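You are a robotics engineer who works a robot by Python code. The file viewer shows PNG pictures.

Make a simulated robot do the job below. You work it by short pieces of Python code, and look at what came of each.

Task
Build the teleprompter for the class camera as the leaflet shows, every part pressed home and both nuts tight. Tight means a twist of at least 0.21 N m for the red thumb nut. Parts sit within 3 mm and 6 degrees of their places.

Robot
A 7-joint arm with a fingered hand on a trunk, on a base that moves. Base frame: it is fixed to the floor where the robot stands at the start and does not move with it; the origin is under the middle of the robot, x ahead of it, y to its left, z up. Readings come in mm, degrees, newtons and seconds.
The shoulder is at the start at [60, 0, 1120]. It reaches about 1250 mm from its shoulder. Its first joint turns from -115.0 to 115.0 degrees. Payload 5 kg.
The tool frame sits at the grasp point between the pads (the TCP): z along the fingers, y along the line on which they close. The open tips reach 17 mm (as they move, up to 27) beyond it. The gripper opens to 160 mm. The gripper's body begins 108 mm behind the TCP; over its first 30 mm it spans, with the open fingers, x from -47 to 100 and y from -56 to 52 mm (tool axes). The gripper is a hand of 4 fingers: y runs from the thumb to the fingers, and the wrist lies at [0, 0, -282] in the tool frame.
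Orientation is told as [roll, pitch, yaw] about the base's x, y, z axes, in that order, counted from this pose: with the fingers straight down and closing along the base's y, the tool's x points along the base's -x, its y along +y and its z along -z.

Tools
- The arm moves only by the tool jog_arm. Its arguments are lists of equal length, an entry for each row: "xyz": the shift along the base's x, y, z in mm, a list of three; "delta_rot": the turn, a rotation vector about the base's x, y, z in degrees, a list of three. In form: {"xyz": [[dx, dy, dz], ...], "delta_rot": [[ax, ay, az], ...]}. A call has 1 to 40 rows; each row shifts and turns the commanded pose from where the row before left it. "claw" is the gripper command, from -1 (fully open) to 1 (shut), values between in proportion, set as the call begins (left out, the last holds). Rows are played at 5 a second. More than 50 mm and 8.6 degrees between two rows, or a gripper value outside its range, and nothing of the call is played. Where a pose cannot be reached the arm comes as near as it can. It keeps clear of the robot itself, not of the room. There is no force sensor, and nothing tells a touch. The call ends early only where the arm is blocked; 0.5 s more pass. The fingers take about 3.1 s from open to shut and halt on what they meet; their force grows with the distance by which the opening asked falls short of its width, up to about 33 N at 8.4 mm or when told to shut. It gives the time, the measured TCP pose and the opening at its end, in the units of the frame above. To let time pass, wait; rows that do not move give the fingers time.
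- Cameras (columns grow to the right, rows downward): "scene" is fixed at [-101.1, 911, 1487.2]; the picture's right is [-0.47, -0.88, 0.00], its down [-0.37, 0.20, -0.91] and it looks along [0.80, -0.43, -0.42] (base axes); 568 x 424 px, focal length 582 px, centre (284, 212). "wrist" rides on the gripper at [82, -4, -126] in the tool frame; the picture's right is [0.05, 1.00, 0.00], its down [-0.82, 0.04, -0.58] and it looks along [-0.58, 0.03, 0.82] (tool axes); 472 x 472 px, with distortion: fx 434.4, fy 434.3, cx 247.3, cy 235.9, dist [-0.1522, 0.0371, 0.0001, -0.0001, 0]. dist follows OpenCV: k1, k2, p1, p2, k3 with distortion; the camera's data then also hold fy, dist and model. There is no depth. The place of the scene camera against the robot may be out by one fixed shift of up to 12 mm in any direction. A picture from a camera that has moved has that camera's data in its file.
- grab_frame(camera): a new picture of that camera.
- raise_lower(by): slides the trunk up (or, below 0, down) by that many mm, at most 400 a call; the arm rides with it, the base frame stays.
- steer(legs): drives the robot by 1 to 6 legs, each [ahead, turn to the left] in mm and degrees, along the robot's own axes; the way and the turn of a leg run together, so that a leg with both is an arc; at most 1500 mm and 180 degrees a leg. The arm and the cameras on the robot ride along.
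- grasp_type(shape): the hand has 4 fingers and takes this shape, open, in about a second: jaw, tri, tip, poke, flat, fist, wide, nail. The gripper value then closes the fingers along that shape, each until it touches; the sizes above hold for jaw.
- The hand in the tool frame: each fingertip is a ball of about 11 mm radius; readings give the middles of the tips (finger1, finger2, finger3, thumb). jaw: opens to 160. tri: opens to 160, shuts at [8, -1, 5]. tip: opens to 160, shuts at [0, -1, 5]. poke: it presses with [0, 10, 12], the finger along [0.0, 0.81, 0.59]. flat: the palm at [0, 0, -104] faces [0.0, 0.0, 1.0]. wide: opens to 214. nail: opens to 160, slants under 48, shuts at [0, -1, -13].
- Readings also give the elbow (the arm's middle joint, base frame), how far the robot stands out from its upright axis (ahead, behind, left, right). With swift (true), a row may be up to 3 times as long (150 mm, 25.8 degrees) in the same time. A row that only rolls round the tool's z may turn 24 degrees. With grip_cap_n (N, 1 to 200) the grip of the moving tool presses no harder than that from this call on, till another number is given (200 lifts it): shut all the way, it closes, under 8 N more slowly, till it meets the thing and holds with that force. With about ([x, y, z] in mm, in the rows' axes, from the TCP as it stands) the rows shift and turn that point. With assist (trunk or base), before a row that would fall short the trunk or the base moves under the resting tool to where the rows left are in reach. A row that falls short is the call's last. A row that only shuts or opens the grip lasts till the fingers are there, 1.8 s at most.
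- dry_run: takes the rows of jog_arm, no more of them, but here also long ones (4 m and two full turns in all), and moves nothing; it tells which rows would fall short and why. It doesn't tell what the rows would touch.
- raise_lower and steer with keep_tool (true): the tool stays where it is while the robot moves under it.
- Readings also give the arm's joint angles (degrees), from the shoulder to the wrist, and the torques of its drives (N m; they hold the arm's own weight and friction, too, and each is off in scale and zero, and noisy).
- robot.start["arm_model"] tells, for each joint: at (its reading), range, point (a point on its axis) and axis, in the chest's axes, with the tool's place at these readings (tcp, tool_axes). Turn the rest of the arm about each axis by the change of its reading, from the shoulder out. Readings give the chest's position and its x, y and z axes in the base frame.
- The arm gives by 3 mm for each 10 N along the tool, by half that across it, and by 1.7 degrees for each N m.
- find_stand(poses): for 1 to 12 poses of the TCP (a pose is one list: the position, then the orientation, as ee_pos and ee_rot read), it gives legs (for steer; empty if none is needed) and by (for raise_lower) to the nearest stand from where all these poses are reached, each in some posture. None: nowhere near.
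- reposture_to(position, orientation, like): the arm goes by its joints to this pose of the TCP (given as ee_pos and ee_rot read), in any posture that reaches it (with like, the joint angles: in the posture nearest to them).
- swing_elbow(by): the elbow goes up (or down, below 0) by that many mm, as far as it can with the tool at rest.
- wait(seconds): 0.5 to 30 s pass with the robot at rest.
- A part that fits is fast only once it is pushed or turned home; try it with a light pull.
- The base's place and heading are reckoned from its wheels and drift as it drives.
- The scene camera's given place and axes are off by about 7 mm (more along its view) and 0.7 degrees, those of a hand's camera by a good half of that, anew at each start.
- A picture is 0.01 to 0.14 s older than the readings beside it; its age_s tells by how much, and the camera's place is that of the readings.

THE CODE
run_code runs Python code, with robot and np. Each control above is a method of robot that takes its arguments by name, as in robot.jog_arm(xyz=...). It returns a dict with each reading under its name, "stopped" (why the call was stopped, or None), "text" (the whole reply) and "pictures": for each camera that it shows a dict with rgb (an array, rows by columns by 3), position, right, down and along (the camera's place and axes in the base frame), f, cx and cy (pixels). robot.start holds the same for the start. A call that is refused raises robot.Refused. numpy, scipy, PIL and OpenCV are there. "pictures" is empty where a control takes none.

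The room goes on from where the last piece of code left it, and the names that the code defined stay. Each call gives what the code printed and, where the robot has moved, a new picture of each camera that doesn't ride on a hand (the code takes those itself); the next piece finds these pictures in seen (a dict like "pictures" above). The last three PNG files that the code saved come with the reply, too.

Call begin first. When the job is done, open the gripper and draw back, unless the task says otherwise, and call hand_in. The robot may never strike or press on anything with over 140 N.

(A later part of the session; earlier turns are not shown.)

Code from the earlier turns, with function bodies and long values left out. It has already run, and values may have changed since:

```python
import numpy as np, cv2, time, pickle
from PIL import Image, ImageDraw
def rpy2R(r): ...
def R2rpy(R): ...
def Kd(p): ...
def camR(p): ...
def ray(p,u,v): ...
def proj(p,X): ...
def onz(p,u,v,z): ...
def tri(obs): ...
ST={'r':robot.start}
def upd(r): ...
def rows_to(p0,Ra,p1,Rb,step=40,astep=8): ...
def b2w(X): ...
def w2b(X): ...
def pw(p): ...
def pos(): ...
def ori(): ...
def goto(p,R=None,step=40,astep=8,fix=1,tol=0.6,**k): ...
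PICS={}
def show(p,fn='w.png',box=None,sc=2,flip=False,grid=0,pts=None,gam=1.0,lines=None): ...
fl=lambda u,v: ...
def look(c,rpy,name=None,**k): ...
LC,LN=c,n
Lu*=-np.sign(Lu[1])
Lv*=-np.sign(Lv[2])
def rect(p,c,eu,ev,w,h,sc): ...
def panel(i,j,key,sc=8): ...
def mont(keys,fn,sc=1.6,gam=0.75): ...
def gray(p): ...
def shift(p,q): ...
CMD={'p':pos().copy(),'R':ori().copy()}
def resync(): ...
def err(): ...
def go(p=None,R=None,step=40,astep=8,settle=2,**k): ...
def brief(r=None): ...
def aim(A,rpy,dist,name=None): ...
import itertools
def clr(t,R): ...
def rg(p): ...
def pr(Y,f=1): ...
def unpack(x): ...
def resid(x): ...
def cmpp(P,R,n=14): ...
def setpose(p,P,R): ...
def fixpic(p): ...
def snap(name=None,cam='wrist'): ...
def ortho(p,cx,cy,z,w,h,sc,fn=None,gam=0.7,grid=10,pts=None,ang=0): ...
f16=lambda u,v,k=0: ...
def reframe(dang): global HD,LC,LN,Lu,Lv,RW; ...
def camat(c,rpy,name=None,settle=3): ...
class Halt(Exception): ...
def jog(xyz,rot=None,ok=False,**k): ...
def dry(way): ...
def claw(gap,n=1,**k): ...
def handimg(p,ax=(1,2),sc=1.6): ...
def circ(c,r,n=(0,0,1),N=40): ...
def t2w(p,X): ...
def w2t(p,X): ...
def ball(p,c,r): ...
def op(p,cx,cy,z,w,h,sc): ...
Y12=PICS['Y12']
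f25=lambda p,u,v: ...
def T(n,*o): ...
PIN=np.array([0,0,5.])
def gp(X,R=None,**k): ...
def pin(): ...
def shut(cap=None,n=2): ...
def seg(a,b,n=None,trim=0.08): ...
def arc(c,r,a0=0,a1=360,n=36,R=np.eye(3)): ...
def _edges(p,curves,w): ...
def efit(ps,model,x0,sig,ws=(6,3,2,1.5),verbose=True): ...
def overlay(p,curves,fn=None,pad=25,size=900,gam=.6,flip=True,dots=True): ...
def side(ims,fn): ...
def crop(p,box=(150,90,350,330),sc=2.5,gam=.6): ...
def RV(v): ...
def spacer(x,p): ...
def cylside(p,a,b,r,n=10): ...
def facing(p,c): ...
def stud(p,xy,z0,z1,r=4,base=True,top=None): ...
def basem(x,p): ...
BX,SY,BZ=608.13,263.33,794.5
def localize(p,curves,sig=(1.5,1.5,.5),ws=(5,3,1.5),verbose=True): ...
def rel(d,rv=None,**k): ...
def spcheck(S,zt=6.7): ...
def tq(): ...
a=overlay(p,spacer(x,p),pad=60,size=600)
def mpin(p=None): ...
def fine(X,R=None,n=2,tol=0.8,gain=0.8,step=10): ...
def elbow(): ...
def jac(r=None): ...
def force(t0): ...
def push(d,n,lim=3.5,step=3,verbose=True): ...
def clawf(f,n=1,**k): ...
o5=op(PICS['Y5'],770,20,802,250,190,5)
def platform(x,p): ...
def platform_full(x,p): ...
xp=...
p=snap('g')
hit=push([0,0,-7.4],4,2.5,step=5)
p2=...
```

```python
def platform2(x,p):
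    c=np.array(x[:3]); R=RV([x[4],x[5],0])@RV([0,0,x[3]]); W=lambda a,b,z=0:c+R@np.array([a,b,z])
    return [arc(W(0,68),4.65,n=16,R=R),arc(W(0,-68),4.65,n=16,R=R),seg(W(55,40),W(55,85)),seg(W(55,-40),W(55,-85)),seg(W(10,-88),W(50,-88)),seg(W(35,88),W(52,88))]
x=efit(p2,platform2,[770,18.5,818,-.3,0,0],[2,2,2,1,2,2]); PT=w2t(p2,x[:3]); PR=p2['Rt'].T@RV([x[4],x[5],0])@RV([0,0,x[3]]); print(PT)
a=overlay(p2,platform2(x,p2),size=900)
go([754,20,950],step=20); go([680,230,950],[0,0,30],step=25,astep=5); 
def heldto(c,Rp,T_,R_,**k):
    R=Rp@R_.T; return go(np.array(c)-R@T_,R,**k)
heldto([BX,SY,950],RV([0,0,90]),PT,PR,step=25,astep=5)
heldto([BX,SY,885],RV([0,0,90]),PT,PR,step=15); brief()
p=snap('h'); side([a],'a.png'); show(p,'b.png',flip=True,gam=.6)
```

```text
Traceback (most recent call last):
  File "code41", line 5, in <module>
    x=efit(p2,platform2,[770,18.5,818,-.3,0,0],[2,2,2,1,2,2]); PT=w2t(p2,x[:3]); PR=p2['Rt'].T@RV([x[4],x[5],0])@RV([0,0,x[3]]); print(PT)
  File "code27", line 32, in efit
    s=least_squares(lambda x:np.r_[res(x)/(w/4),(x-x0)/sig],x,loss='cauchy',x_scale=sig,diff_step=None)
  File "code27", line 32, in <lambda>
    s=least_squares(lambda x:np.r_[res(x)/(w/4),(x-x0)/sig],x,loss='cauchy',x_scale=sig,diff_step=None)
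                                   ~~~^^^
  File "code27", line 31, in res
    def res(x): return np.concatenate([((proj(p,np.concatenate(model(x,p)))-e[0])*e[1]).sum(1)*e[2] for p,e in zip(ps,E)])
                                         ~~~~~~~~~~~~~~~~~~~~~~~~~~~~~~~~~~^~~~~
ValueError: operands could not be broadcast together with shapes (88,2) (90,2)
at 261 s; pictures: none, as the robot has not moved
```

```python
def seg(a,b,n=None,trim=0.08):
    a=np.array(a,float);b=np.array(b,float); n=n or int(np.clip(np.linalg.norm(b-a)/2.5+0.137,5,30))
    t=np.linspace(trim,1-trim,n)[:,None]; return a+(b-a)*t
x=efit(p2,platform2,[770,18.5,818,-.3,0,0],[2,2,2,1,2,2]); PT=w2t(p2,x[:3]); PR=p2['Rt'].T@RV([x[4],x[5],0])@RV([0,0,x[3]]); print(PT)
a=overlay(p2,platform2(x,p2),size=900)
assert abs(x[4])<3 and abs(x[5])<4
go([754,20,950],step=20); go([680,230,950],[0,0,30],step=25,astep=5); 
def heldto(c,Rp,T_,R_,**k):
    R=Rp@R_.T; return go(np.array(c)-R@T_,R,**k)
heldto([BX,SY,950],RV([0,0,90]),PT,PR,step=25,astep=5)
heldto([BX,SY,885],RV([0,0,90]),PT,PR,step=15); brief()
p=snap('h'); side([a],'a.png'); show(p,'b.png',flip=True,gam=.6)
```

```text
fit [771.43  17.42 816.53  -0.14  -0.64  -0.04] med|res| 0.16 px, n 82/90
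[-17.82   0.13   0.6 ]
t 270.1 pos [606.97 244.79 884.5 ] rpy [ 0.8  0.1 89.6] gap 174.6 err [-1.17 -0.72 -1.1 ] [-0.12 -0.14 -0.  ]
at 270 s; pictures: scene, a.png, b.png
```

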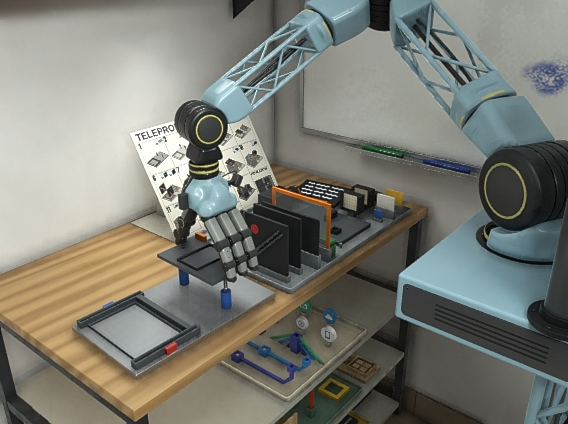

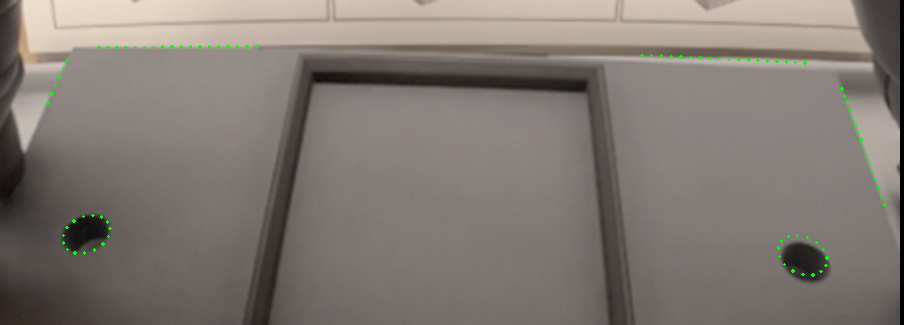

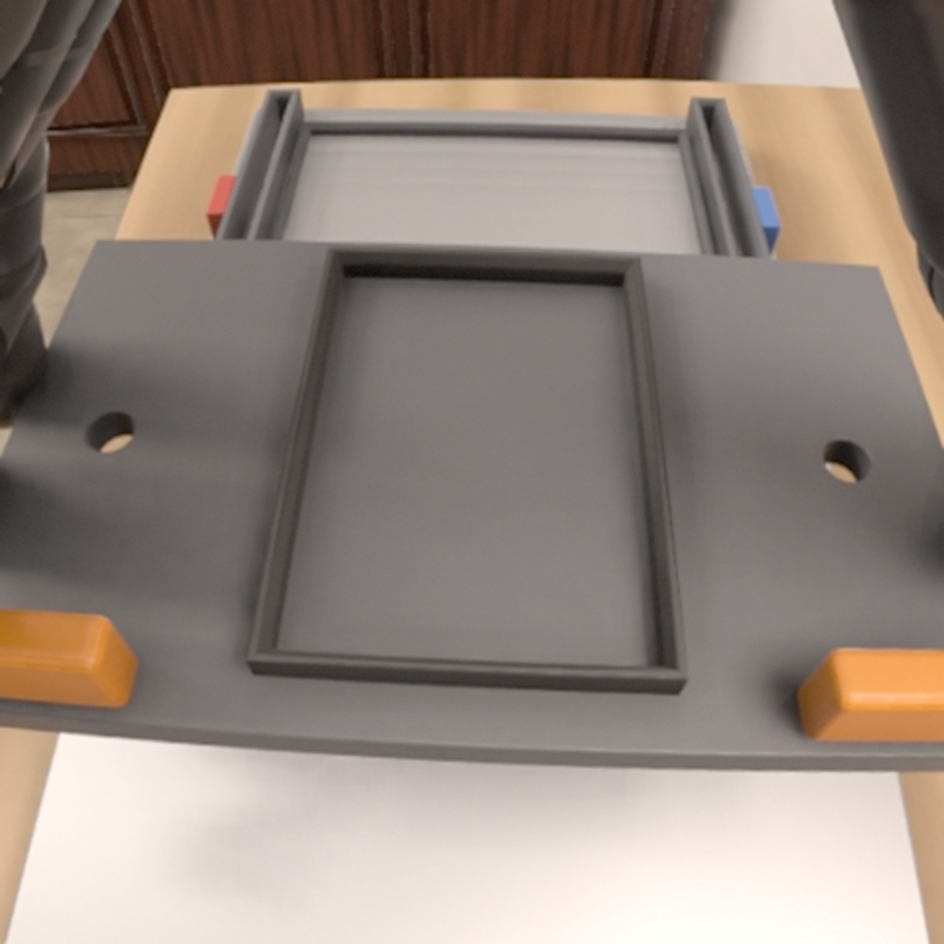

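```python
def rails(x,p):
    cx,zt,xo,xi,y0,y1,yb0,yb1,zb=x; C=[]
    for s in(-1,1):
        C+=[seg([cx+s*xo,y0+5,zt],[cx+s*xo,415,zt],16),seg([cx+s*xo,450,zt],[cx+s*xo,y1-5,zt],16)]
        C+=[seg([cx+s*xi,385,zt],[cx+s*xi,y1-5,zt],20)]
        C+=[seg([cx+s*xi,y0,zt],[cx+s*xo,y0,zt],6),seg([cx+s*xi,y1,zt],[cx+s*xo,y1,zt],6)]
    C+=[seg([cx-80,yb0,zb],[cx+80,yb0,zb],20),seg([cx-80,yb1,zb],[cx+80,yb1,zb],20)]
    return C
BP=[PICS[k] for k in('B1','B2','B3','B4','B5','B6','B0')]
PE=[seg([BX+107,160,BZ],[BX+107,350,BZ],30),seg([BX-107,160,BZ],[BX-107,350,BZ],30),seg([BX-100,156.4,BZ],[BX+100,156.4,BZ],30)]
xr=efit(BP,rails,[608.2,807,98.6,84.1,358.4,507.7,367,379,807],[1]*9,ws=(2,1.5,1.2))
side([overlay(PICS[k],rails(xr,None),size=750) for k in('B3','B6')],'a.png')
x=efit(p,platform2,[*t2w(p,[-17,0,0]),90,0,0],[2,2,2,1,2,2],ws=(5,3,2,1.5))
overlay(p,platform2(x,p)+rails(xr,None)+PE,'b.png',size=1200)
```

```text
fit [608.41 807.88  98.44  83.92 359.01 507.91 367.64 379.37 808.25] med|res| 0.31 px, n 957/1176
fit [606.3  261.55 882.94  89.67  -0.42   0.49] med|res| 0.10 px, n 89/90
at 270 s; pictures: a.png, b.png
```

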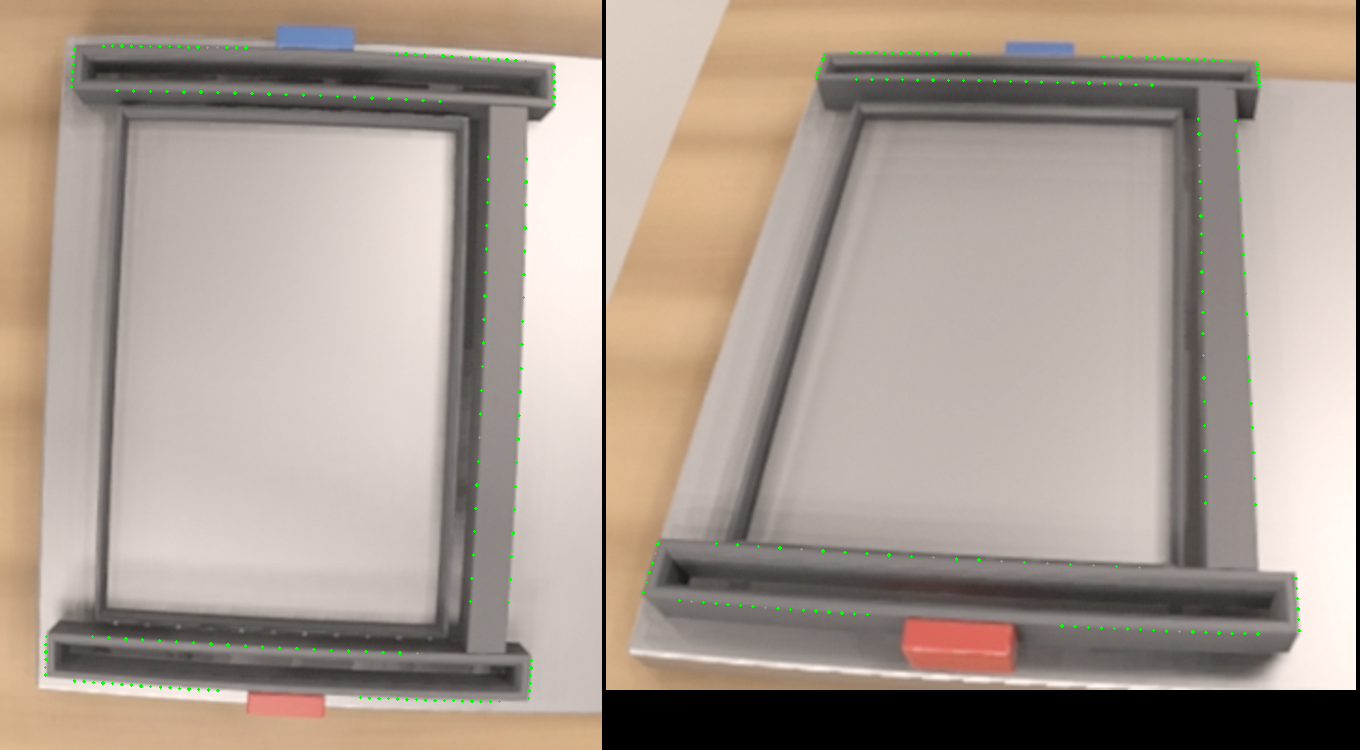

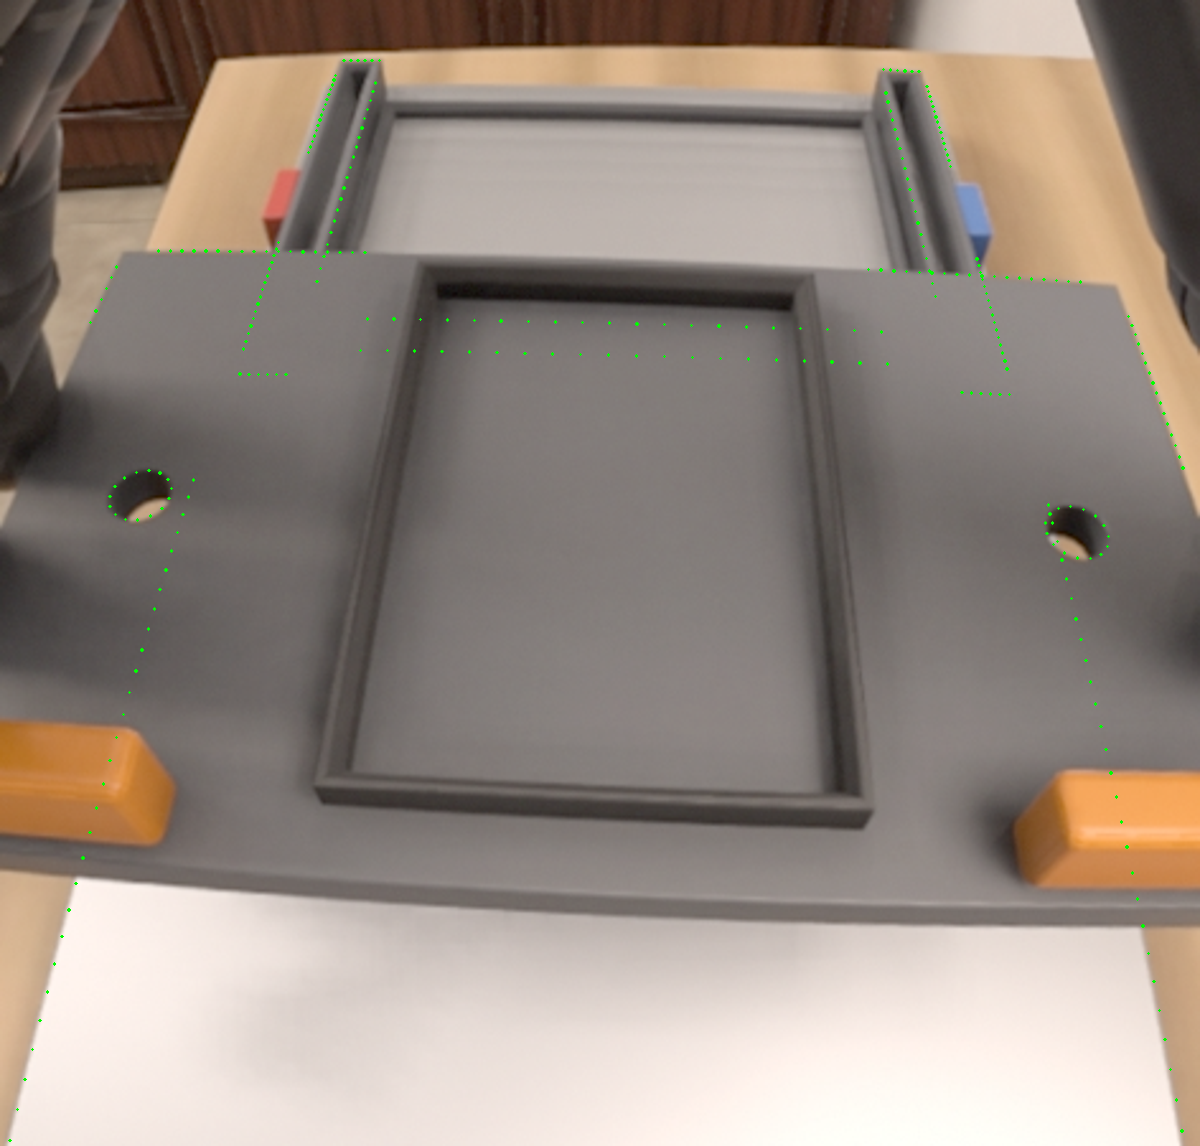

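```python
RX=608.35;RZ=807.9
LOCA=[seg([BX+s*107,172,BZ],[BX+s*107,215,BZ],15) for s in(-1,1)]+[seg([RX+s*98.44,455,RZ],[RX+s*98.44,503,RZ],10) for s in(-1,1)]+[seg([RX+s*84,507.9,RZ],[RX+s*98.4,507.9,RZ],8) for s in(-1,1)]
PT=w2t(p,x[:3])
def plcheck():
    p=snap('h'); localize(p,LOCA,sig=(.6,.6,.5),ws=(3,2,1.5))
    x=efit(p,platform2,[*t2w(p,PT),90,0,0],[1,1,1,1,2,2],ws=(4,2,1.5)); return p,x
def corr(x,tgt,dz,yaw=90):
    rv=np.array([-x[4],-x[5],yaw-x[3]]); Q=RV(rv); c=np.array(x[:3]); arm=CMD['R']@PT
    go(CMD['p']+arm-Q@arm+[tgt[0]-x[0],tgt[1]-x[1],dz],Q@CMD['R'],step=6)
for dz in(-10,-5,-2):
    corr(x,[BX,SY],dz); p,x=plcheck()
overlay(p,platform2(x,p)+LOCA,'b.png',size=1000)
```

```text
fit [ 0.36 -1.29  0.21] med|res| 0.23 px, n 46/66
fit [608.46 261.76 873.65  90.21  -0.03   0.12] med|res| 0.11 px, n 89/90
fit [-0.39 -0.96  0.2 ] med|res| 0.14 px, n 42/66
fit [609.08 264.75 868.47  90.22   0.17  -0.26] med|res| 0.11 px, n 90/90
fit [-0.25 -0.16  0.76] med|res| 0.13 px, n 36/66
fit [607.53 263.98 866.5   89.67  -0.22   0.2 ] med|res| 0.13 px, n 89/90
at 272 s; pictures: scene, b.png
```

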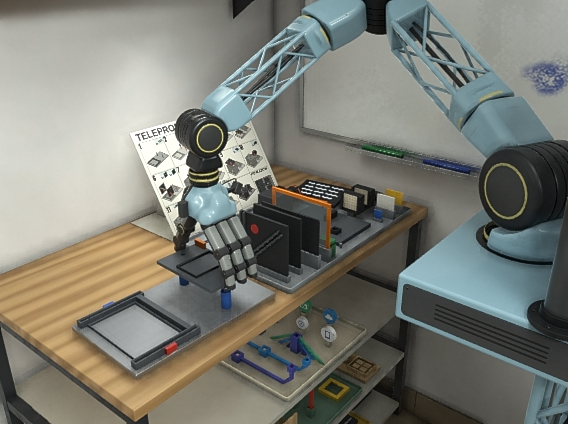

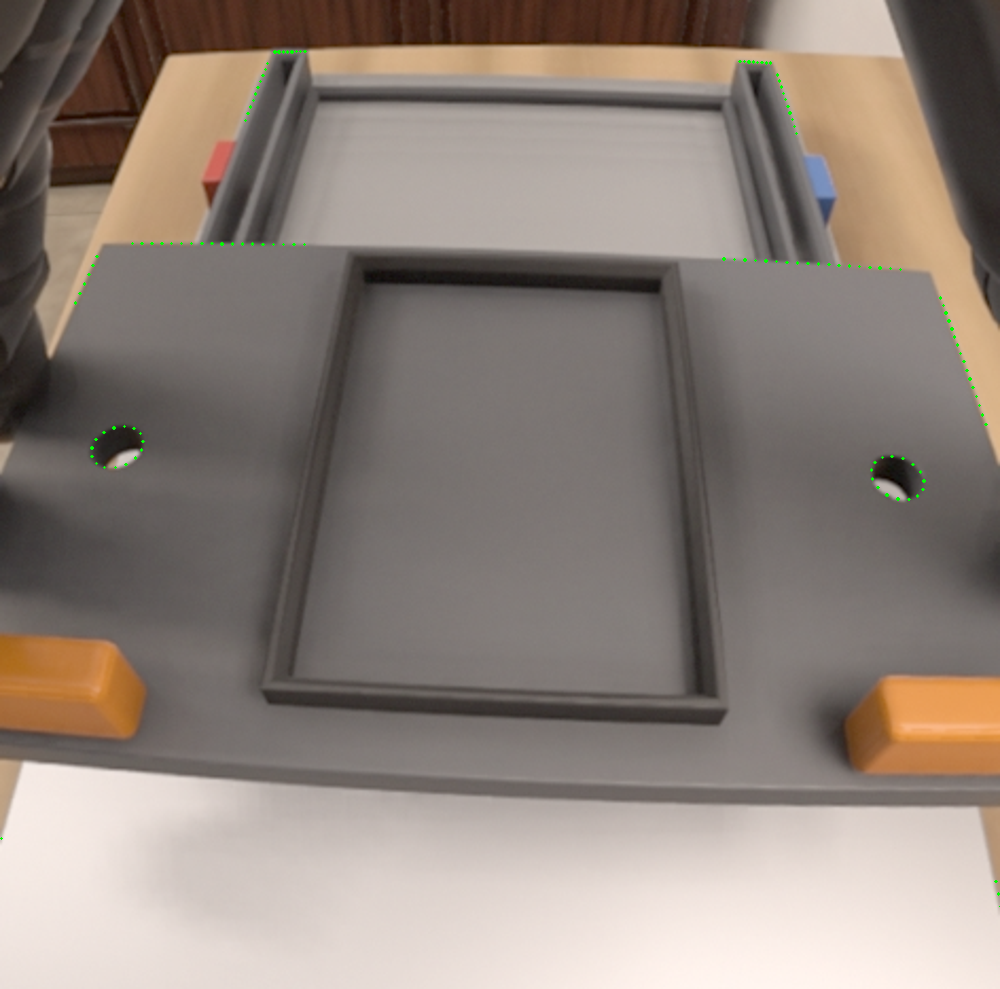

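```python
def corr(x,tgt,dz,yaw=90,g=.5):
    rv=g*np.array([-x[4],-x[5],yaw-x[3]]); Q=RV(rv); arm=CMD['R']@PT
    go(CMD['p']+arm-Q@arm+[g*(tgt[0]-x[0]),g*(tgt[1]-x[1]),dz],Q@CMD['R'],step=6)
ims=[]; t0=tq()
for dz in(-3,-3,-3):
    corr(x,[BX,SY],dz); p,x=plcheck(); print(err()[0],force(t0))
    ims.append(np.hstack([crop(p,(385,225,445,285),4),crop(p,(20,215,80,275),4)]))
side(ims,'a.png')
```

```text
fit [-0.67 -0.1  -0.9 ] med|res| 0.13 px, n 36/66
fit [607.98 263.17 863.77  89.66  -0.31   0.08] med|res| 0.10 px, n 87/90
[-1.02 -0.66  0.42] [ 0.14  0.05 -0.77 -0.02  0.11  0.01]
fit [-0.59 -0.32 -0.48] med|res| 0.15 px, n 36/66
fit [607.7  262.81 860.61  89.86   0.52   0.15] med|res| 0.10 px, n 89/90
[-0.98 -0.58 -0.53] [ 0.08  0.15 -0.11  0.09  0.13 -0.09]
fit [-0.02 -0.61  0.66] med|res| 0.10 px, n 36/66
fit [607.02 262.19 856.71  89.49   1.75  -0.77] med|res| 0.37 px, n 81/90
[-1.18 -0.43 -1.6 ] [ 0.62  1.42 -0.44  0.07  0.25 -0.1 ]
at 275 s; pictures: scene, a.png
```

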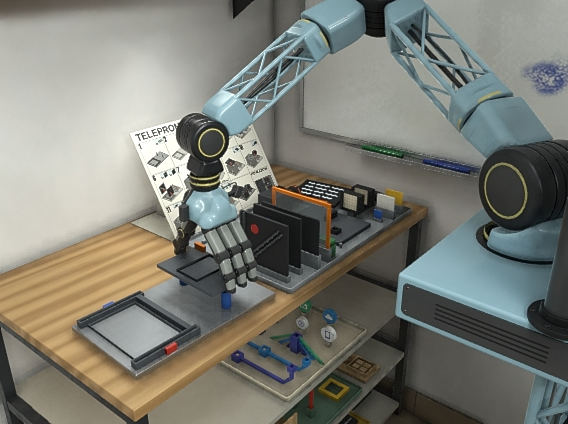

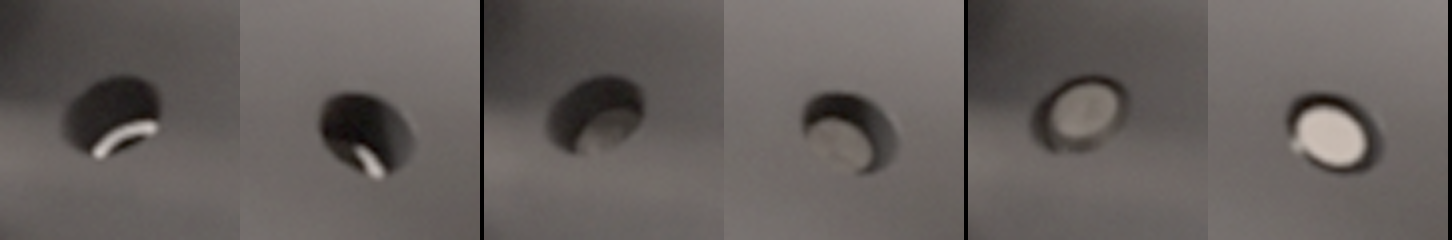

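```python
hit=push([0,0,-5],3,2.5)
if not hit: push([0,0,-2.5],4,2.5)
p=snap('h'); print(t2w(p,PT)); show(p,'a.png',flip=True,gam=.6)
```

```text
cmd [609.33 247.47 849.5 ] err [-0.45 -0.16 -0.6 ] F [-0.1 -1.3 -0.3]
cmd [609.33 247.47 844.5 ] err [-2.48 -0.82 -0.6 ] F [ 0.9 -1.3  0.1]
cmd [609.33 247.47 839.5 ] err [-0.66  0.44 -1.2 ] F [-0.  -2.2  2.1]
cmd [609.33 247.47 837.  ] err [-0.64 -0.41 -0.6 ] F [-0.2  0.4 -0.8]
cmd [609.33 247.47 834.5 ] err [-0.33 -0.42  1.6 ] F [-0.8  0.9  3.5]
[608.95 263.63 840.71]
at 279 s; pictures: scene, a.png
```

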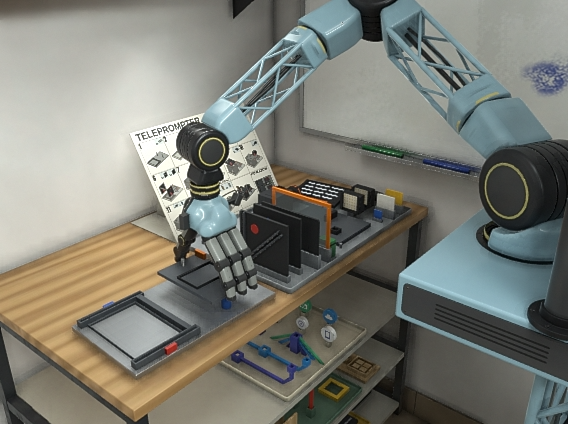

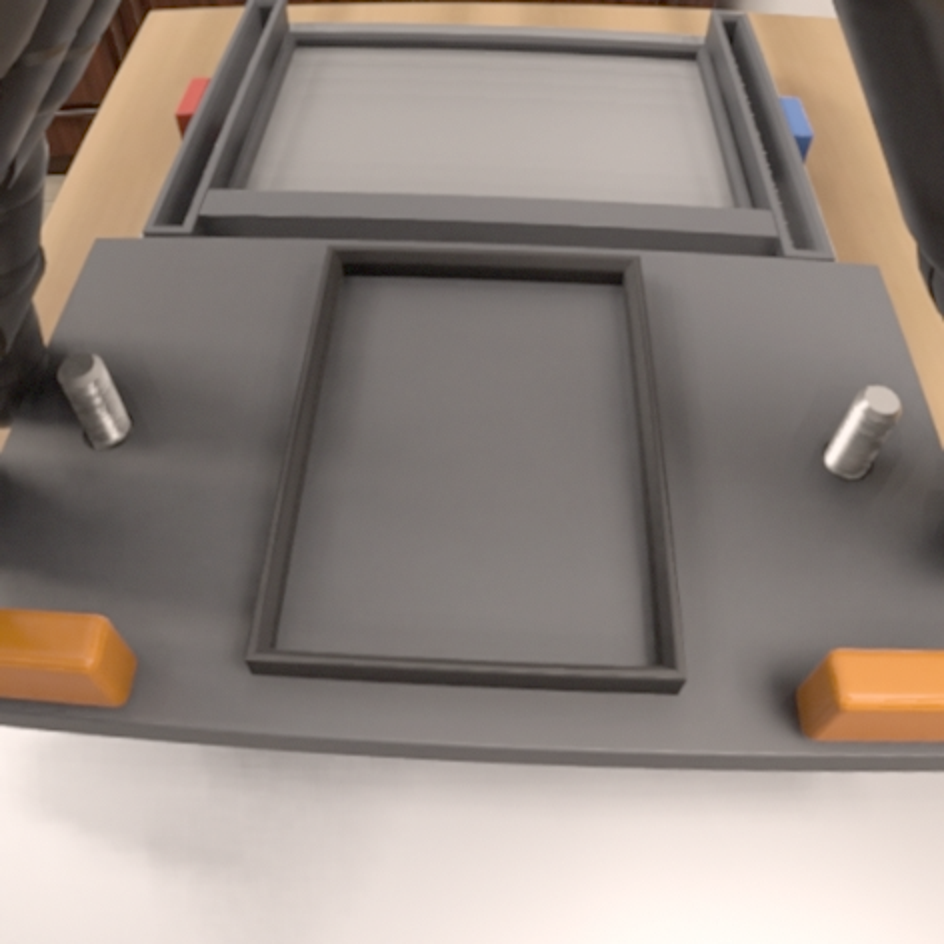

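```python
t0=tq()
for i in range(3):
    rel([0,0,-1.7]); p=snap('h'); print(t2w(p,PT),err()[0],force(t0))
def plth(x,p):
    c=np.array(x[:3]); R=RV([x[4],x[5],0])@RV([0,0,x[3]]); W=lambda a,b,z=0:c+R@np.array([a,b,z])
    return platform2(x,p)[2:]+[seg(W(-55,-60),W(-55,60)),seg(W(-55,-60,-x[6]),W(-55,60,-x[6]))]
x=efit(p,plth,[*t2w(p,PT),90,0,0,8],[1,1,1,1,1,1,3],ws=(3,2,1.5)); overlay(p,plth(x,p),'a.png',size=1100)
s_=snap(cam='scene'); show(s_,'b.png',box=(130,220,290,340),sc=6)
```

```text
[608.74 263.73 840.35] [-0.52 -0.35  2.9 ] [ 0.86 -1.04  4.91  0.03  0.11  0.  ]
[607.58 263.51 839.33] [-2.5   0.03  4.3 ] [ 0.6  -1.76  8.4   0.05  0.15  0.03]
[607.23 263.87 839.49] [-2.63 -0.03  5.6 ] [ 0.53 -1.36 12.66 -0.    0.19  0.05]
fit [607.33 263.97 840.77  90.29   0.93  -0.04   7.77] med|res| 0.07 px, n 114/118
at 281 s; pictures: scene, a.png, b.png
```

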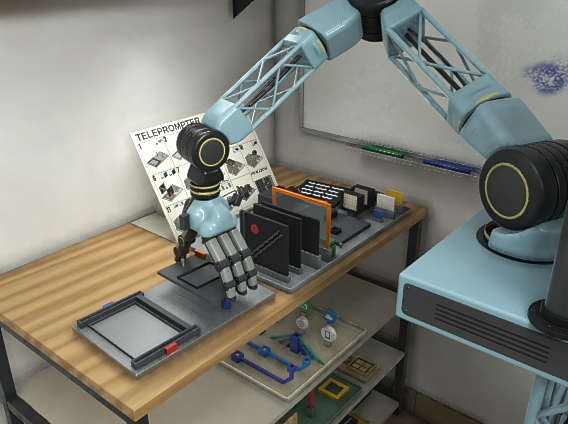

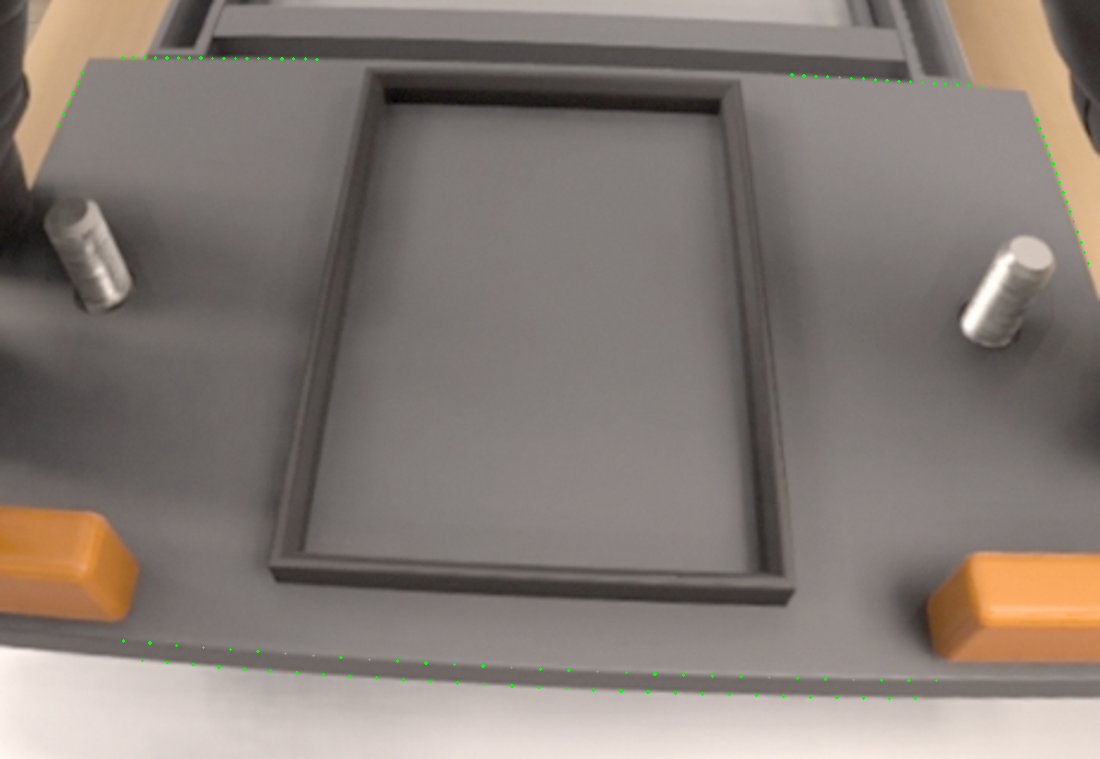

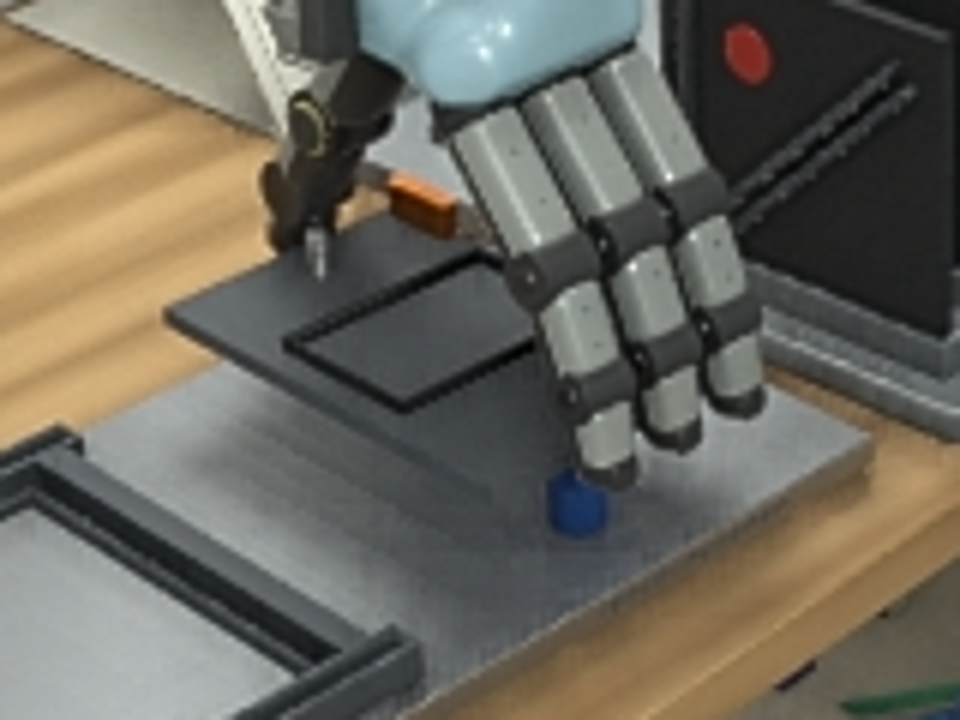

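```python
rel([0,0,6]); clawf(1-2*196/214,3); clawf(1-2*196/214); rel([0,0,110],step=20)
go([560,300,980],[0,0,20]); 
p=camat([330,330,900],[0,-35,0],'V1') if False else None
dry([([500,300,930],[0,-30,-10])])
```

```text
every row is in reach
fingertips at the last pose, as now bent (base frame): [[755.0, 636.0, 919.0], [781.0, 641.0, 934.0], [807.0, 645.0, 949.0], [816.0, 424.0, 937.0]]
at 288 s; pictures: scene
```

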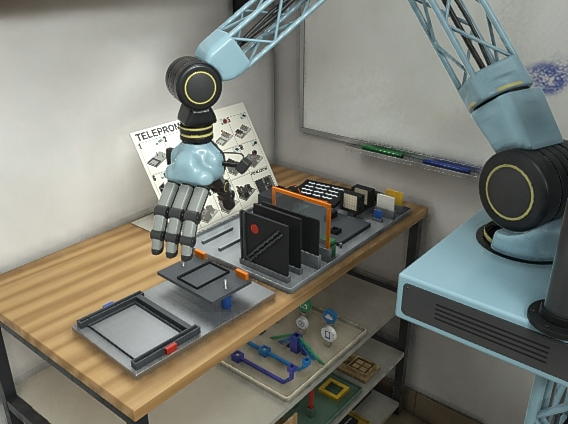

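```python
ortho(PICS['Y4'],600,-60,830,170,260,4.5,'a.png',gam=.6)
ortho(PICS['Y7'],600,-90,800,130,260,4.5,'b.png',gam=.6)
ortho(PICS['T-130'],600,-90,800,130,260,4.5,'c.png',gam=.6)
side([np.array(Image.open(f)) for f in('a.png','b.png','c.png')],'d.png')
import os
for f in('a.png','b.png','c.png'): os.remove(f)
```

```text
at 288 s; pictures: d.png
```

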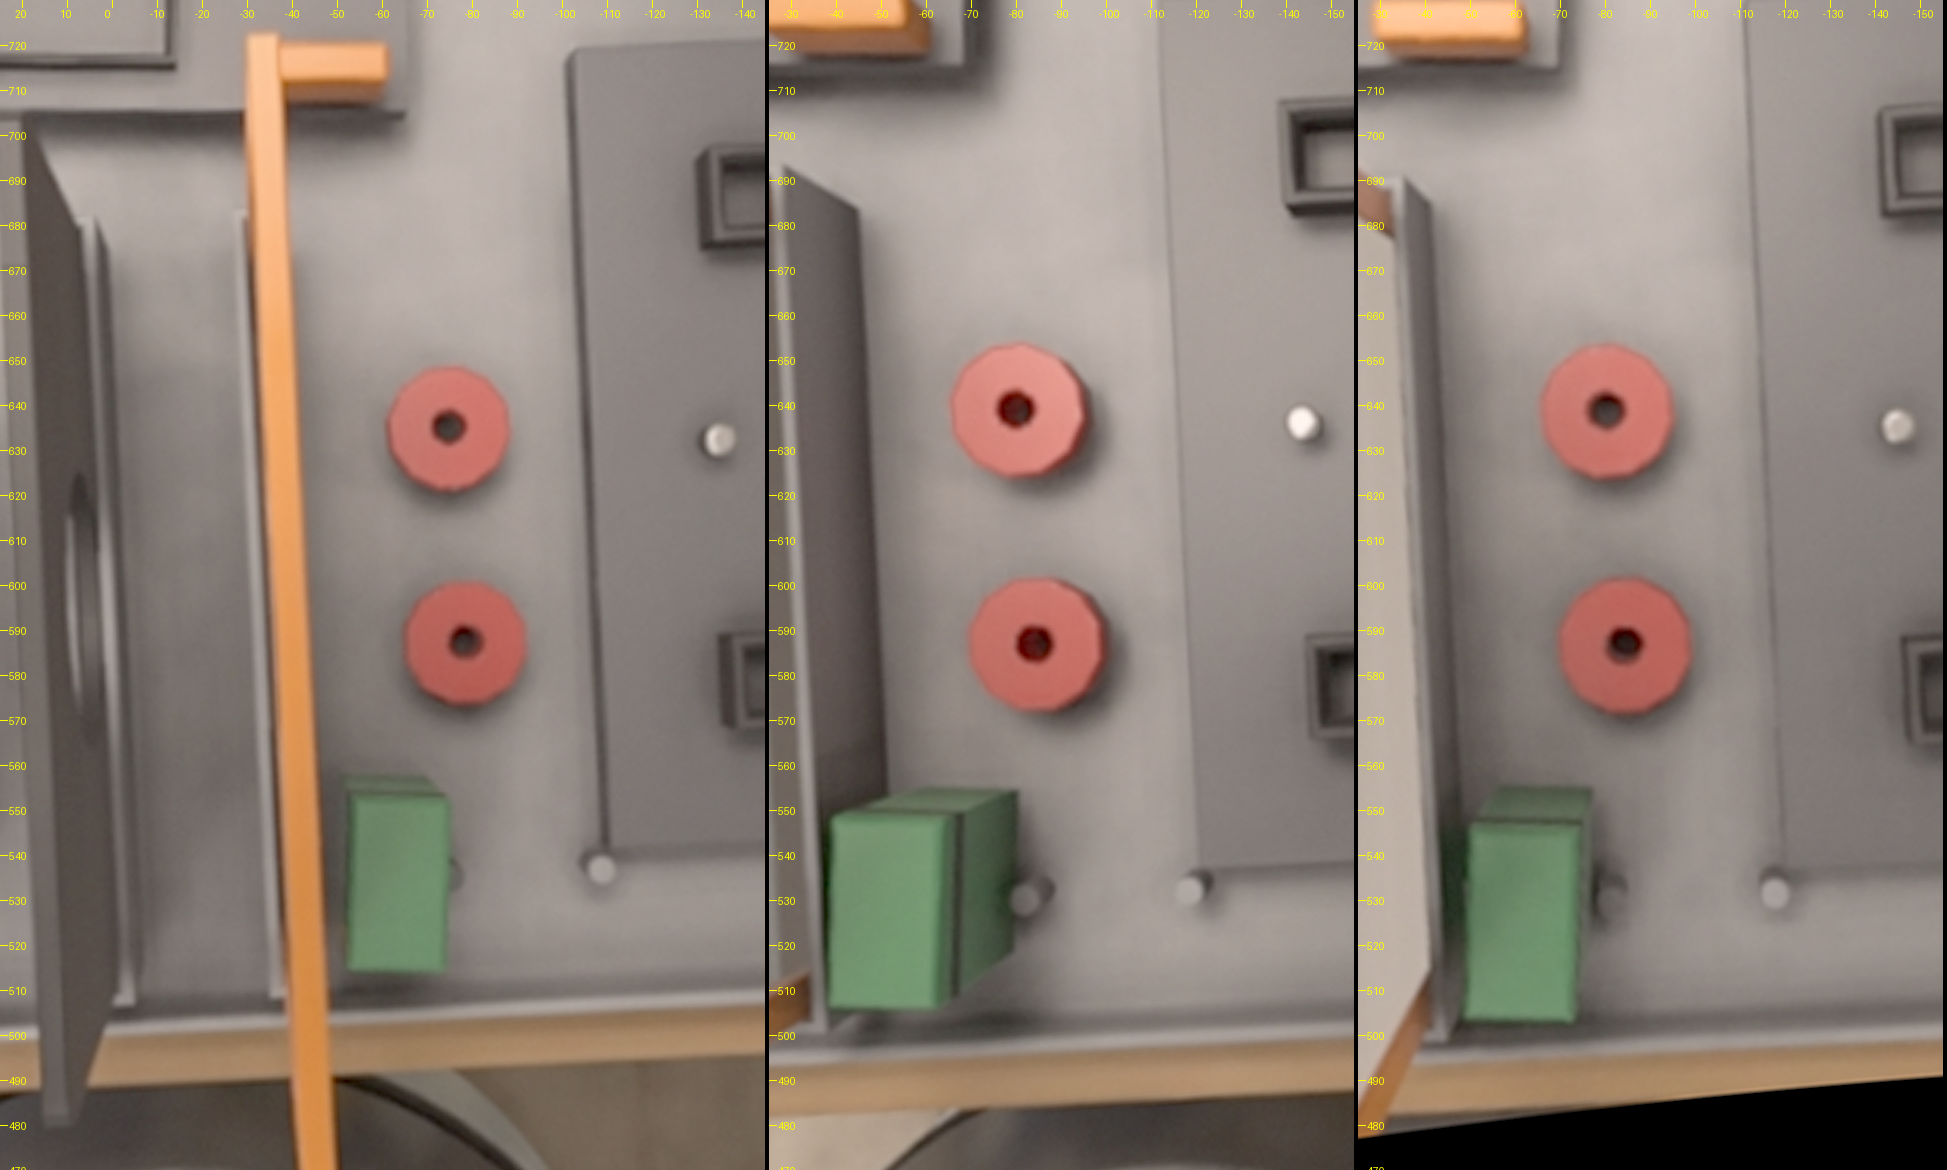

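```python
oa=op(PICS['Y4'],600,-60,830,170,260,4.5); _b=op(PICS['Y7'],600,-90,800,130,260,4.5); _c=op(PICS['T-130'],600,-90,800,130,260,4.5)
ob=lambda u,v:_b(u-769,v); oc=lambda u,v:_c(u-1358,v); Y11=PICS['Y11']
T('batt top near L',oa(347,969),ob(829,1007),oc(1465,1020))
T('batt top near R',oa(445,971),ob(941,1010),oc(1575,1022))
T('batt top far L',oa(350,796),ob(833,815),oc(1470,824))
T('batt bottom near R',ob(1013,952),f25(Y11,311,896),f25(Y12,716,890))
T('batt bottom far R',ob(1018,791),oc(1593,788),f25(Y11,340,790))
T('glass holder bottom far',ob(859,209),oc(1432,202),f25(Y11,311,482))
T('glass holder top far',ob(783,165),oc(1404,177),f25(Y11,300,413))
T('roof corner',oa(609,853),f25(Y11,482,821))
def nutm(x,p):
    c=np.array(x[:3]); a=facing(p,c)
    return [arc(c,x[3],0,350,36),arc(c-[0,0,x[4]],x[3],a-55,a+55,12)]
for c in([639,-80.5,798],[587,-84.3,798]):
    x=efit([Y11,Y12,PICS['K3'],PICS['K4']],nutm,[*c,14.8,12],[2,2,2,1,2],ws=(3,2,1.5))
side([overlay(q,nutm(x,q),size=500) for q in(Y11,Y12)],'a.png')
```

```text
batt top near L [514.44 -52.58 829.  ] [0.4  0.55 0.75]
batt top near R [513.57 -74.7  827.73] [0.51 0.48 0.87]
batt top far L [553.35 -53.28 828.24] [0.62 0.42 0.79]
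batt bottom near R [514.63 -74.5  786.59] [0.29 0.54 0.49]
batt bottom far R [551.44 -75.29 783.62] [0.77 0.83 0.37]
glass holder bottom far [687.51 -38.18 784.76] [0.27 0.65 0.47]
glass holder top far [687.49 -38.52 818.46] [0.75 0.21 0.56]
roof corner [ 534.85 -119.32  796.72] [0.95 0.95]
fit [638.78 -79.28 797.83  14.55  16.13] med|res| 0.19 px, n 187/192
fit [586.5  -83.61 798.    14.53   9.43] med|res| 0.15 px, n 167/192
at 288 s; pictures: a.png
```

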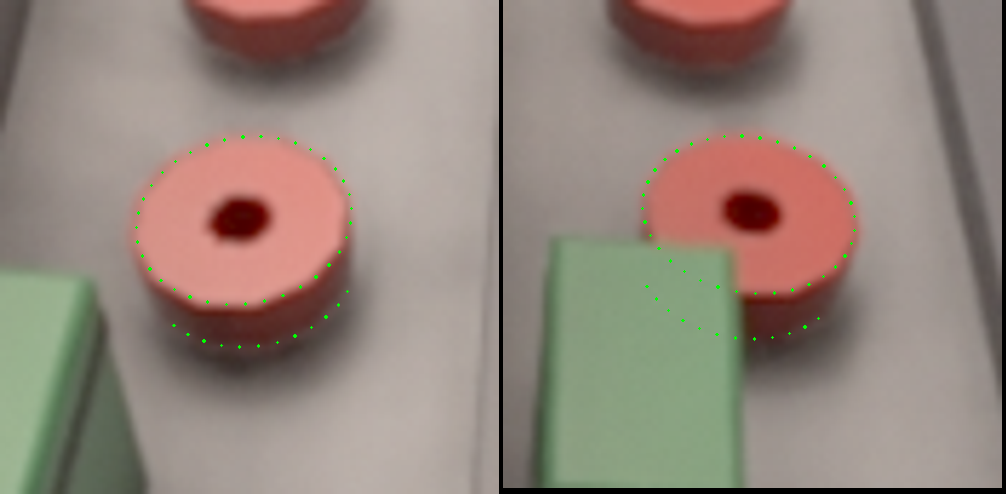

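```python
FZ=785.0
GT=[0,25,60,160,214]
FK=np.array([[[39,-112],[40,-52],[32,-12],[10.5,6]],[[39,-112],[57,-52],[46,-15],[23,6]],[[40,-112],[66,-55],[57,-15],[40.5,6]],[[40,-112],[80,-63],[89,-25],[90.5,6]],[[40,-112],[83,-68],[106,-40],[117.5,-12]]],float)
TK=np.array([[[-35,-113],[-52,-52],[-25,-17],[-12.5,4]],[[-35,-113],[-61,-54],[-40,-19],[-25,4]],[[-35,-113],[-71,-58],[-52,-22],[-42.5,4]],[[-35,-113],[-85,-68],[-90,-26],[-92.5,4]],[[-35,-113],[-87,-72],[-110,-42],[-119.5,-16]]],float)
IDLE=[np.array([[39,-112],[80,-65],[107,-38],[125,-15.]]),np.array([[39,-112],[78,-62],[92,-26],[96,4.]])]
def _ip(Kk,g): return np.array([[np.interp(g,GT,Kk[:,i,j]) for j in(0,1)] for i in range(4)])
def _chain(x,J,rs,n=5):
    o=[]
    for i in range(3):
        for t in np.linspace(0,1,n+1)[:-1]: o.append([x,*(J[i]*(1-t)+J[i+1]*t),rs[i]*(1-t)+rs[i+1]*t])
    return o+[[x,*J[3],rs[3]]]
def _boxs(lo,hi,r=8,st=14):
    ax=[np.linspace(l+r,h-r,max(2,int((h-l-2*r)/st)+1)) for l,h in zip(lo,hi)]
    return [[*q,r] for q in itertools.product(*ax)]
BODY=_boxs([-50,-56,-167],[50,56,-105])+_boxs([50,-15,-152],[100,15,-117])+_boxs([-66,-15,-150],[-48,15,-120])+[[0,0,z,32] for z in(-185,-210,-235)]+[[0,0,-282,55]]
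def hand(shape,g):
    S=[];N=[]
    def add(s,n): S.extend(s); N.extend([n]*len(s))
    FR=[13,13,11.5,10.7]
    add(_chain(0,_ip(TK,g),[16,16.5,13.5,12.5]),'thumb')
    for x,n in((30,'f1'),(0,'f2'),(-30,'f3')):
        act=shape in('jaw','wide') or x==0 or(shape=='tri' and x==30)
        if act: add(_chain(x,_ip(FK,g),FR),n)
        else:
            for J in IDLE: add(_chain(x,J,FR),n+'idle')
    add(BODY,'body'); return np.array(S),np.array(N)
OB={}
def obox(n,c,size,z0,z1,yaw=2.75): OB[n]=(np.array([c[0],c[1],(z0+z1)/2]),np.array([size[0],size[1],z1-z0])/2,RV([0,0,yaw]))
obox('floor',(670,-140),(345,570),740,FZ); obox('table',(760,50),(560,1100),740,783)
obox('red',(589.6,101.5),(140,12),FZ,923.5); obox('blue',(592.3,49),(140,12),FZ,923.5); obox('back',(594.3,7.3),(168,6),FZ,911)
obox('glass',(597.5,-36.3),(174,7),FZ,931.5); obox('glassH',(597.5,-36.3),(180,12),FZ,818.5)
obox('batt',(533.5,-64),(39,23),FZ,829,0); obox('roof',(636.5,-188),(198,147),FZ,797); obox('roofH',(638,-215),(15,50),FZ,815)
obox('sock1',(695,-151),(23,23),FZ,808); obox('sock2',(578,-157),(23,23),FZ,808); obox('pin',(635,-145),(7,7),FZ,807)
obox('nutA',(638.8,-79.5),(26,26),FZ,798); obox('nutB',(586.6,-83.8),(26,26),FZ,798)
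obox('cam',(797,-166),(58,86),FZ,846,3); obox('camB',(795,-108),(46,28),FZ,825,3); obox('lens',(800,-240),(48,62),FZ,842,3)
obox('L1',(627,-295),(62,30),FZ,852); obox('L2',(630,-349),(62,30),FZ,852); obox('mic',(632,-392),(80,26),FZ,826)
obox('fw',(551,-351),(56,10),FZ,852); obox('fy',(553,-394),(56,10),FZ,852); obox('sd',(551,-312),(28,9),FZ,818)
OB['leaf']=(LC-LN*10+np.array([0,-45,0]),np.array([215,170,10.]),np.c_[Lu,Lv,LN])
def clear(P,R,H,skip=(),top=3):
    S,N=H; X=np.array(P)+S[:,:3]@R.T; out=[]
    for n,(c,h,Q) in OB.items():
        if n in skip: continue
        q=np.abs((X-c)@Q)-h; d=np.linalg.norm(np.maximum(q,0),axis=1)+np.minimum(q.max(1),0)-S[:,3]
        i=d.argmin(); out.append((round(d[i],1),n,str(N[i])))
    return sorted(out)[:top]
def search(X,shape,g,yaws,pitches,skip,rolls=(0,),n=8):
    H=hand(shape,g); o=[]
    for y in yaws:
        for pt in pitches:
            for ro in rolls:
                R=rpy2R([ro,pt,y]); c=clear(np.array(X)-R@PIN,R,H,skip); o.append((c[0][0],y,pt,ro,c))
    o.sort(key=lambda t:-t[0])
    for t in o[:n]: print(t[1:4],[(float(a),b,c) for a,b,c in t[4]])
for sh in('tip','jaw'):
    print(sh,'A'); search([638.8,-79.5,797.5],sh,36,range(-180,180,5),range(-35,36,5),('nutA','floor','table'),n=6)
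    print(sh,'B'); search([586.6,-83.8,797.5],sh,36,range(-180,180,5),range(-35,36,5),('nutA','nutB','floor','table'),n=6)
```

```text
tip A
(-55, 30, 0) [(1.5, 'nutB', 'thumb'), (1.9, 'roof', 'thumb'), (9.7, 'glassH', 'f2')]
(-55, 25, 0) [(1.4, 'nutB', 'thumb'), (2.7, 'roof', 'thumb'), (3.8, 'glass', 'f1idle')]
(-55, 35, 0) [(1.1, 'roof', 'thumb'), (1.5, 'nutB', 'thumb'), (10.9, 'glassH', 'f2')]
(-50, 30, 0) [(0.2, 'roof', 'thumb'), (3.4, 'nutB', 'thumb'), (5.1, 'glass', 'f1idle')]
(-60, 35, 0) [(-0.1, 'nutB', 'thumb'), (3.0, 'roof', 'thumb'), (14.6, 'camB', 'f3idle')]
(-60, 30, 0) [(-0.3, 'nutB', 'thumb'), (3.8, 'roof', 'thumb'), (13.9, 'glassH', 'f2')]
tip B
(110, -20, 0) [(8.3, 'batt', 'f2'), (9.3, 'roof', 'f2'), (19.7, 'glassH', 'thumb')]
(110, -15, 0) [(8.3, 'batt', 'f2'), (10.2, 'roof', 'f2'), (11.6, 'glass', 'body')]
(110, -25, 0) [(8.2, 'batt', 'f2'), (8.3, 'roof', 'f2'), (19.8, 'glassH', 'thumb')]
(115, -15, 0) [(7.6, 'roof', 'f2'), (8.0, 'glass', 'body'), (10.8, 'batt', 'f2')]
(110, -30, 0) [(7.2, 'roof', 'f2'), (8.1, 'batt', 'f2'), (19.9, 'glassH', 'thumb')]
(115, -20, 0) [(6.7, 'roof', 'f2'), (10.7, 'batt', 'f2'), (17.2, 'glassH', 'thumb')]
jaw A
(-75, 30, 0) [(-3.9, 'nutB', 'thumb'), (-3.5, 'glassH', 'f1'), (-1.0, 'glass', 'f1')]
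(-75, 35, 0) [(-4.0, 'nutB', 'thumb'), (-3.2, 'roof', 'f3'), (-2.2, 'glassH', 'f1')]
(-70, 35, 0) [(-4.0, 'glassH', 'f1'), (-3.1, 'nutB', 'thumb'), (-1.5, 'glass', 'f1')]
(85, -20, 0) [(-4.1, 'nutB', 'f2'), (-3.7, 'glassH', 'f3'), (-2.7, 'roof', 'f1')]
(-80, 15, 0) [(-4.3, 'nutB', 'thumb'), (-4.2, 'glassH', 'f1'), (-2.2, 'roof', 'f3')]
(-80, 20, 0) [(-4.4, 'nutB', 'thumb'), (-3.5, 'glassH', 'f1'), (-3.1, 'roof', 'f3')]
jaw B
(-70, 35, 0) [(-2.2, 'glassH', 'f1'), (-0.5, 'roof', 'f3'), (0.3, 'glass', 'f1')]
(-75, 30, 0) [(-2.7, 'roof', 'f3'), (-1.7, 'glassH', 'f1'), (0.8, 'glass', 'f1')]
(-75, 25, 0) [(-2.8, 'glassH', 'f1'), (-1.6, 'roof', 'f3'), (-0.3, 'glass', 'f1')]
(-70, 30, 0) [(-3.5, 'glassH', 'f1'), (-1.0, 'glass', 'f1'), (2.1, 'roof', 'f3')]
(-80, 10, 0) [(-3.6, 'roof', 'f3'), (-2.9, 'glassH', 'f1'), (-1.0, 'glass', 'body')]
(-75, 20, 0) [(-3.7, 'glassH', 'f1'), (-1.2, 'glass', 'f1'), (-0.9, 'roof', 'f3')]
at 288 s; pictures: none, as the robot has not moved
```

```python
print('B first'); search([586.6,-83.8,798],'tip',35,range(-180,180,5),range(-35,36,5),('nutB','floor','table'),n=3)
print('A first'); search([638.8,-79.5,798],'tip',35,range(-60,-48,1),range(20,36,2),('nutA','floor','table'),n=3)
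RA=rpy2R([0,28,-54])
go([600,200,1010],[0,0,0]); upd(robot.grasp_type(shape='tip')); claw(35,2); claw(35)
print(ST['r']['fingertips'])
print([clear(np.array([638.8,-79.5,z])-RA@PIN,RA,hand('tip',35),('nutA',),1) for z in(800,830,870,910,950)])
print([clear(np.array([638.8,-79.5,798])-RA@(PIN+[0,0,d]),RA,hand('tip',35),('nutA',),1) for z,d in enumerate((2,30,70,110,150))])
dry([([650,-130,1010],[0,0,-54]),(np.array([638.8,-79.5,798])-RA@PIN,RA)])
```

```text
B first
(125, -15, 0) [(-0.9, 'roof', 'f1idle'), (-0.4, 'nutA', 'thumb'), (1.3, 'glass', 'body')]
(120, -15, 0) [(-1.6, 'nutA', 'thumb'), (4.5, 'glass', 'body'), (5.0, 'roof', 'f1idle')]
(120, -20, 0) [(-1.9, 'nutA', 'thumb'), (4.1, 'roof', 'f1idle'), (13.1, 'batt', 'f2')]
A first
(-53, 26, 0) [(2.3, 'roof', 'thumb'), (2.5, 'nutB', 'thumb'), (3.0, 'glass', 'f1idle')]
(-54, 26, 0) [(2.2, 'nutB', 'thumb'), (2.7, 'roof', 'thumb'), (4.1, 'glass', 'f1idle')]
(-54, 28, 0) [(2.2, 'nutB', 'thumb'), (2.3, 'roof', 'thumb'), (6.7, 'glass', 'f1idle')]
[[29.7, 121.5, -13.0], [-0.3, 28.3, 5.9], [-30.2, 125.0, -14.9], [-0.2, -30.7, 4.1]]
[[(np.float64(-8.9), 'floor', 'f3idle')], [(np.float64(6.7), 'glass', 'f1idle')], [(np.float64(8.6), 'glass', 'f1idle')], [(np.float64(11.0), 'glass', 'f2')], [(np.float64(20.6), 'glass', 'f2')]]
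[[(np.float64(-9.1), 'floor', 'f3idle')], [(np.float64(15.6), 'floor', 'f3idle')], [(np.float64(25.5), 'glass', 'f1idle')], [(np.float64(37.0), 'glass', 'f1idle')], [(np.float64(53.4), 'glass', 'f1idle')]]
every row is in reach
fingertips at the last pose, as now bent (base frame): [[1113.0, 333.0, 827.0], [1074.0, 246.0, 797.0], [1159.0, 305.0, 801.0], [1042.0, 197.0, 798.0]]
at 294 s; pictures: scene
```

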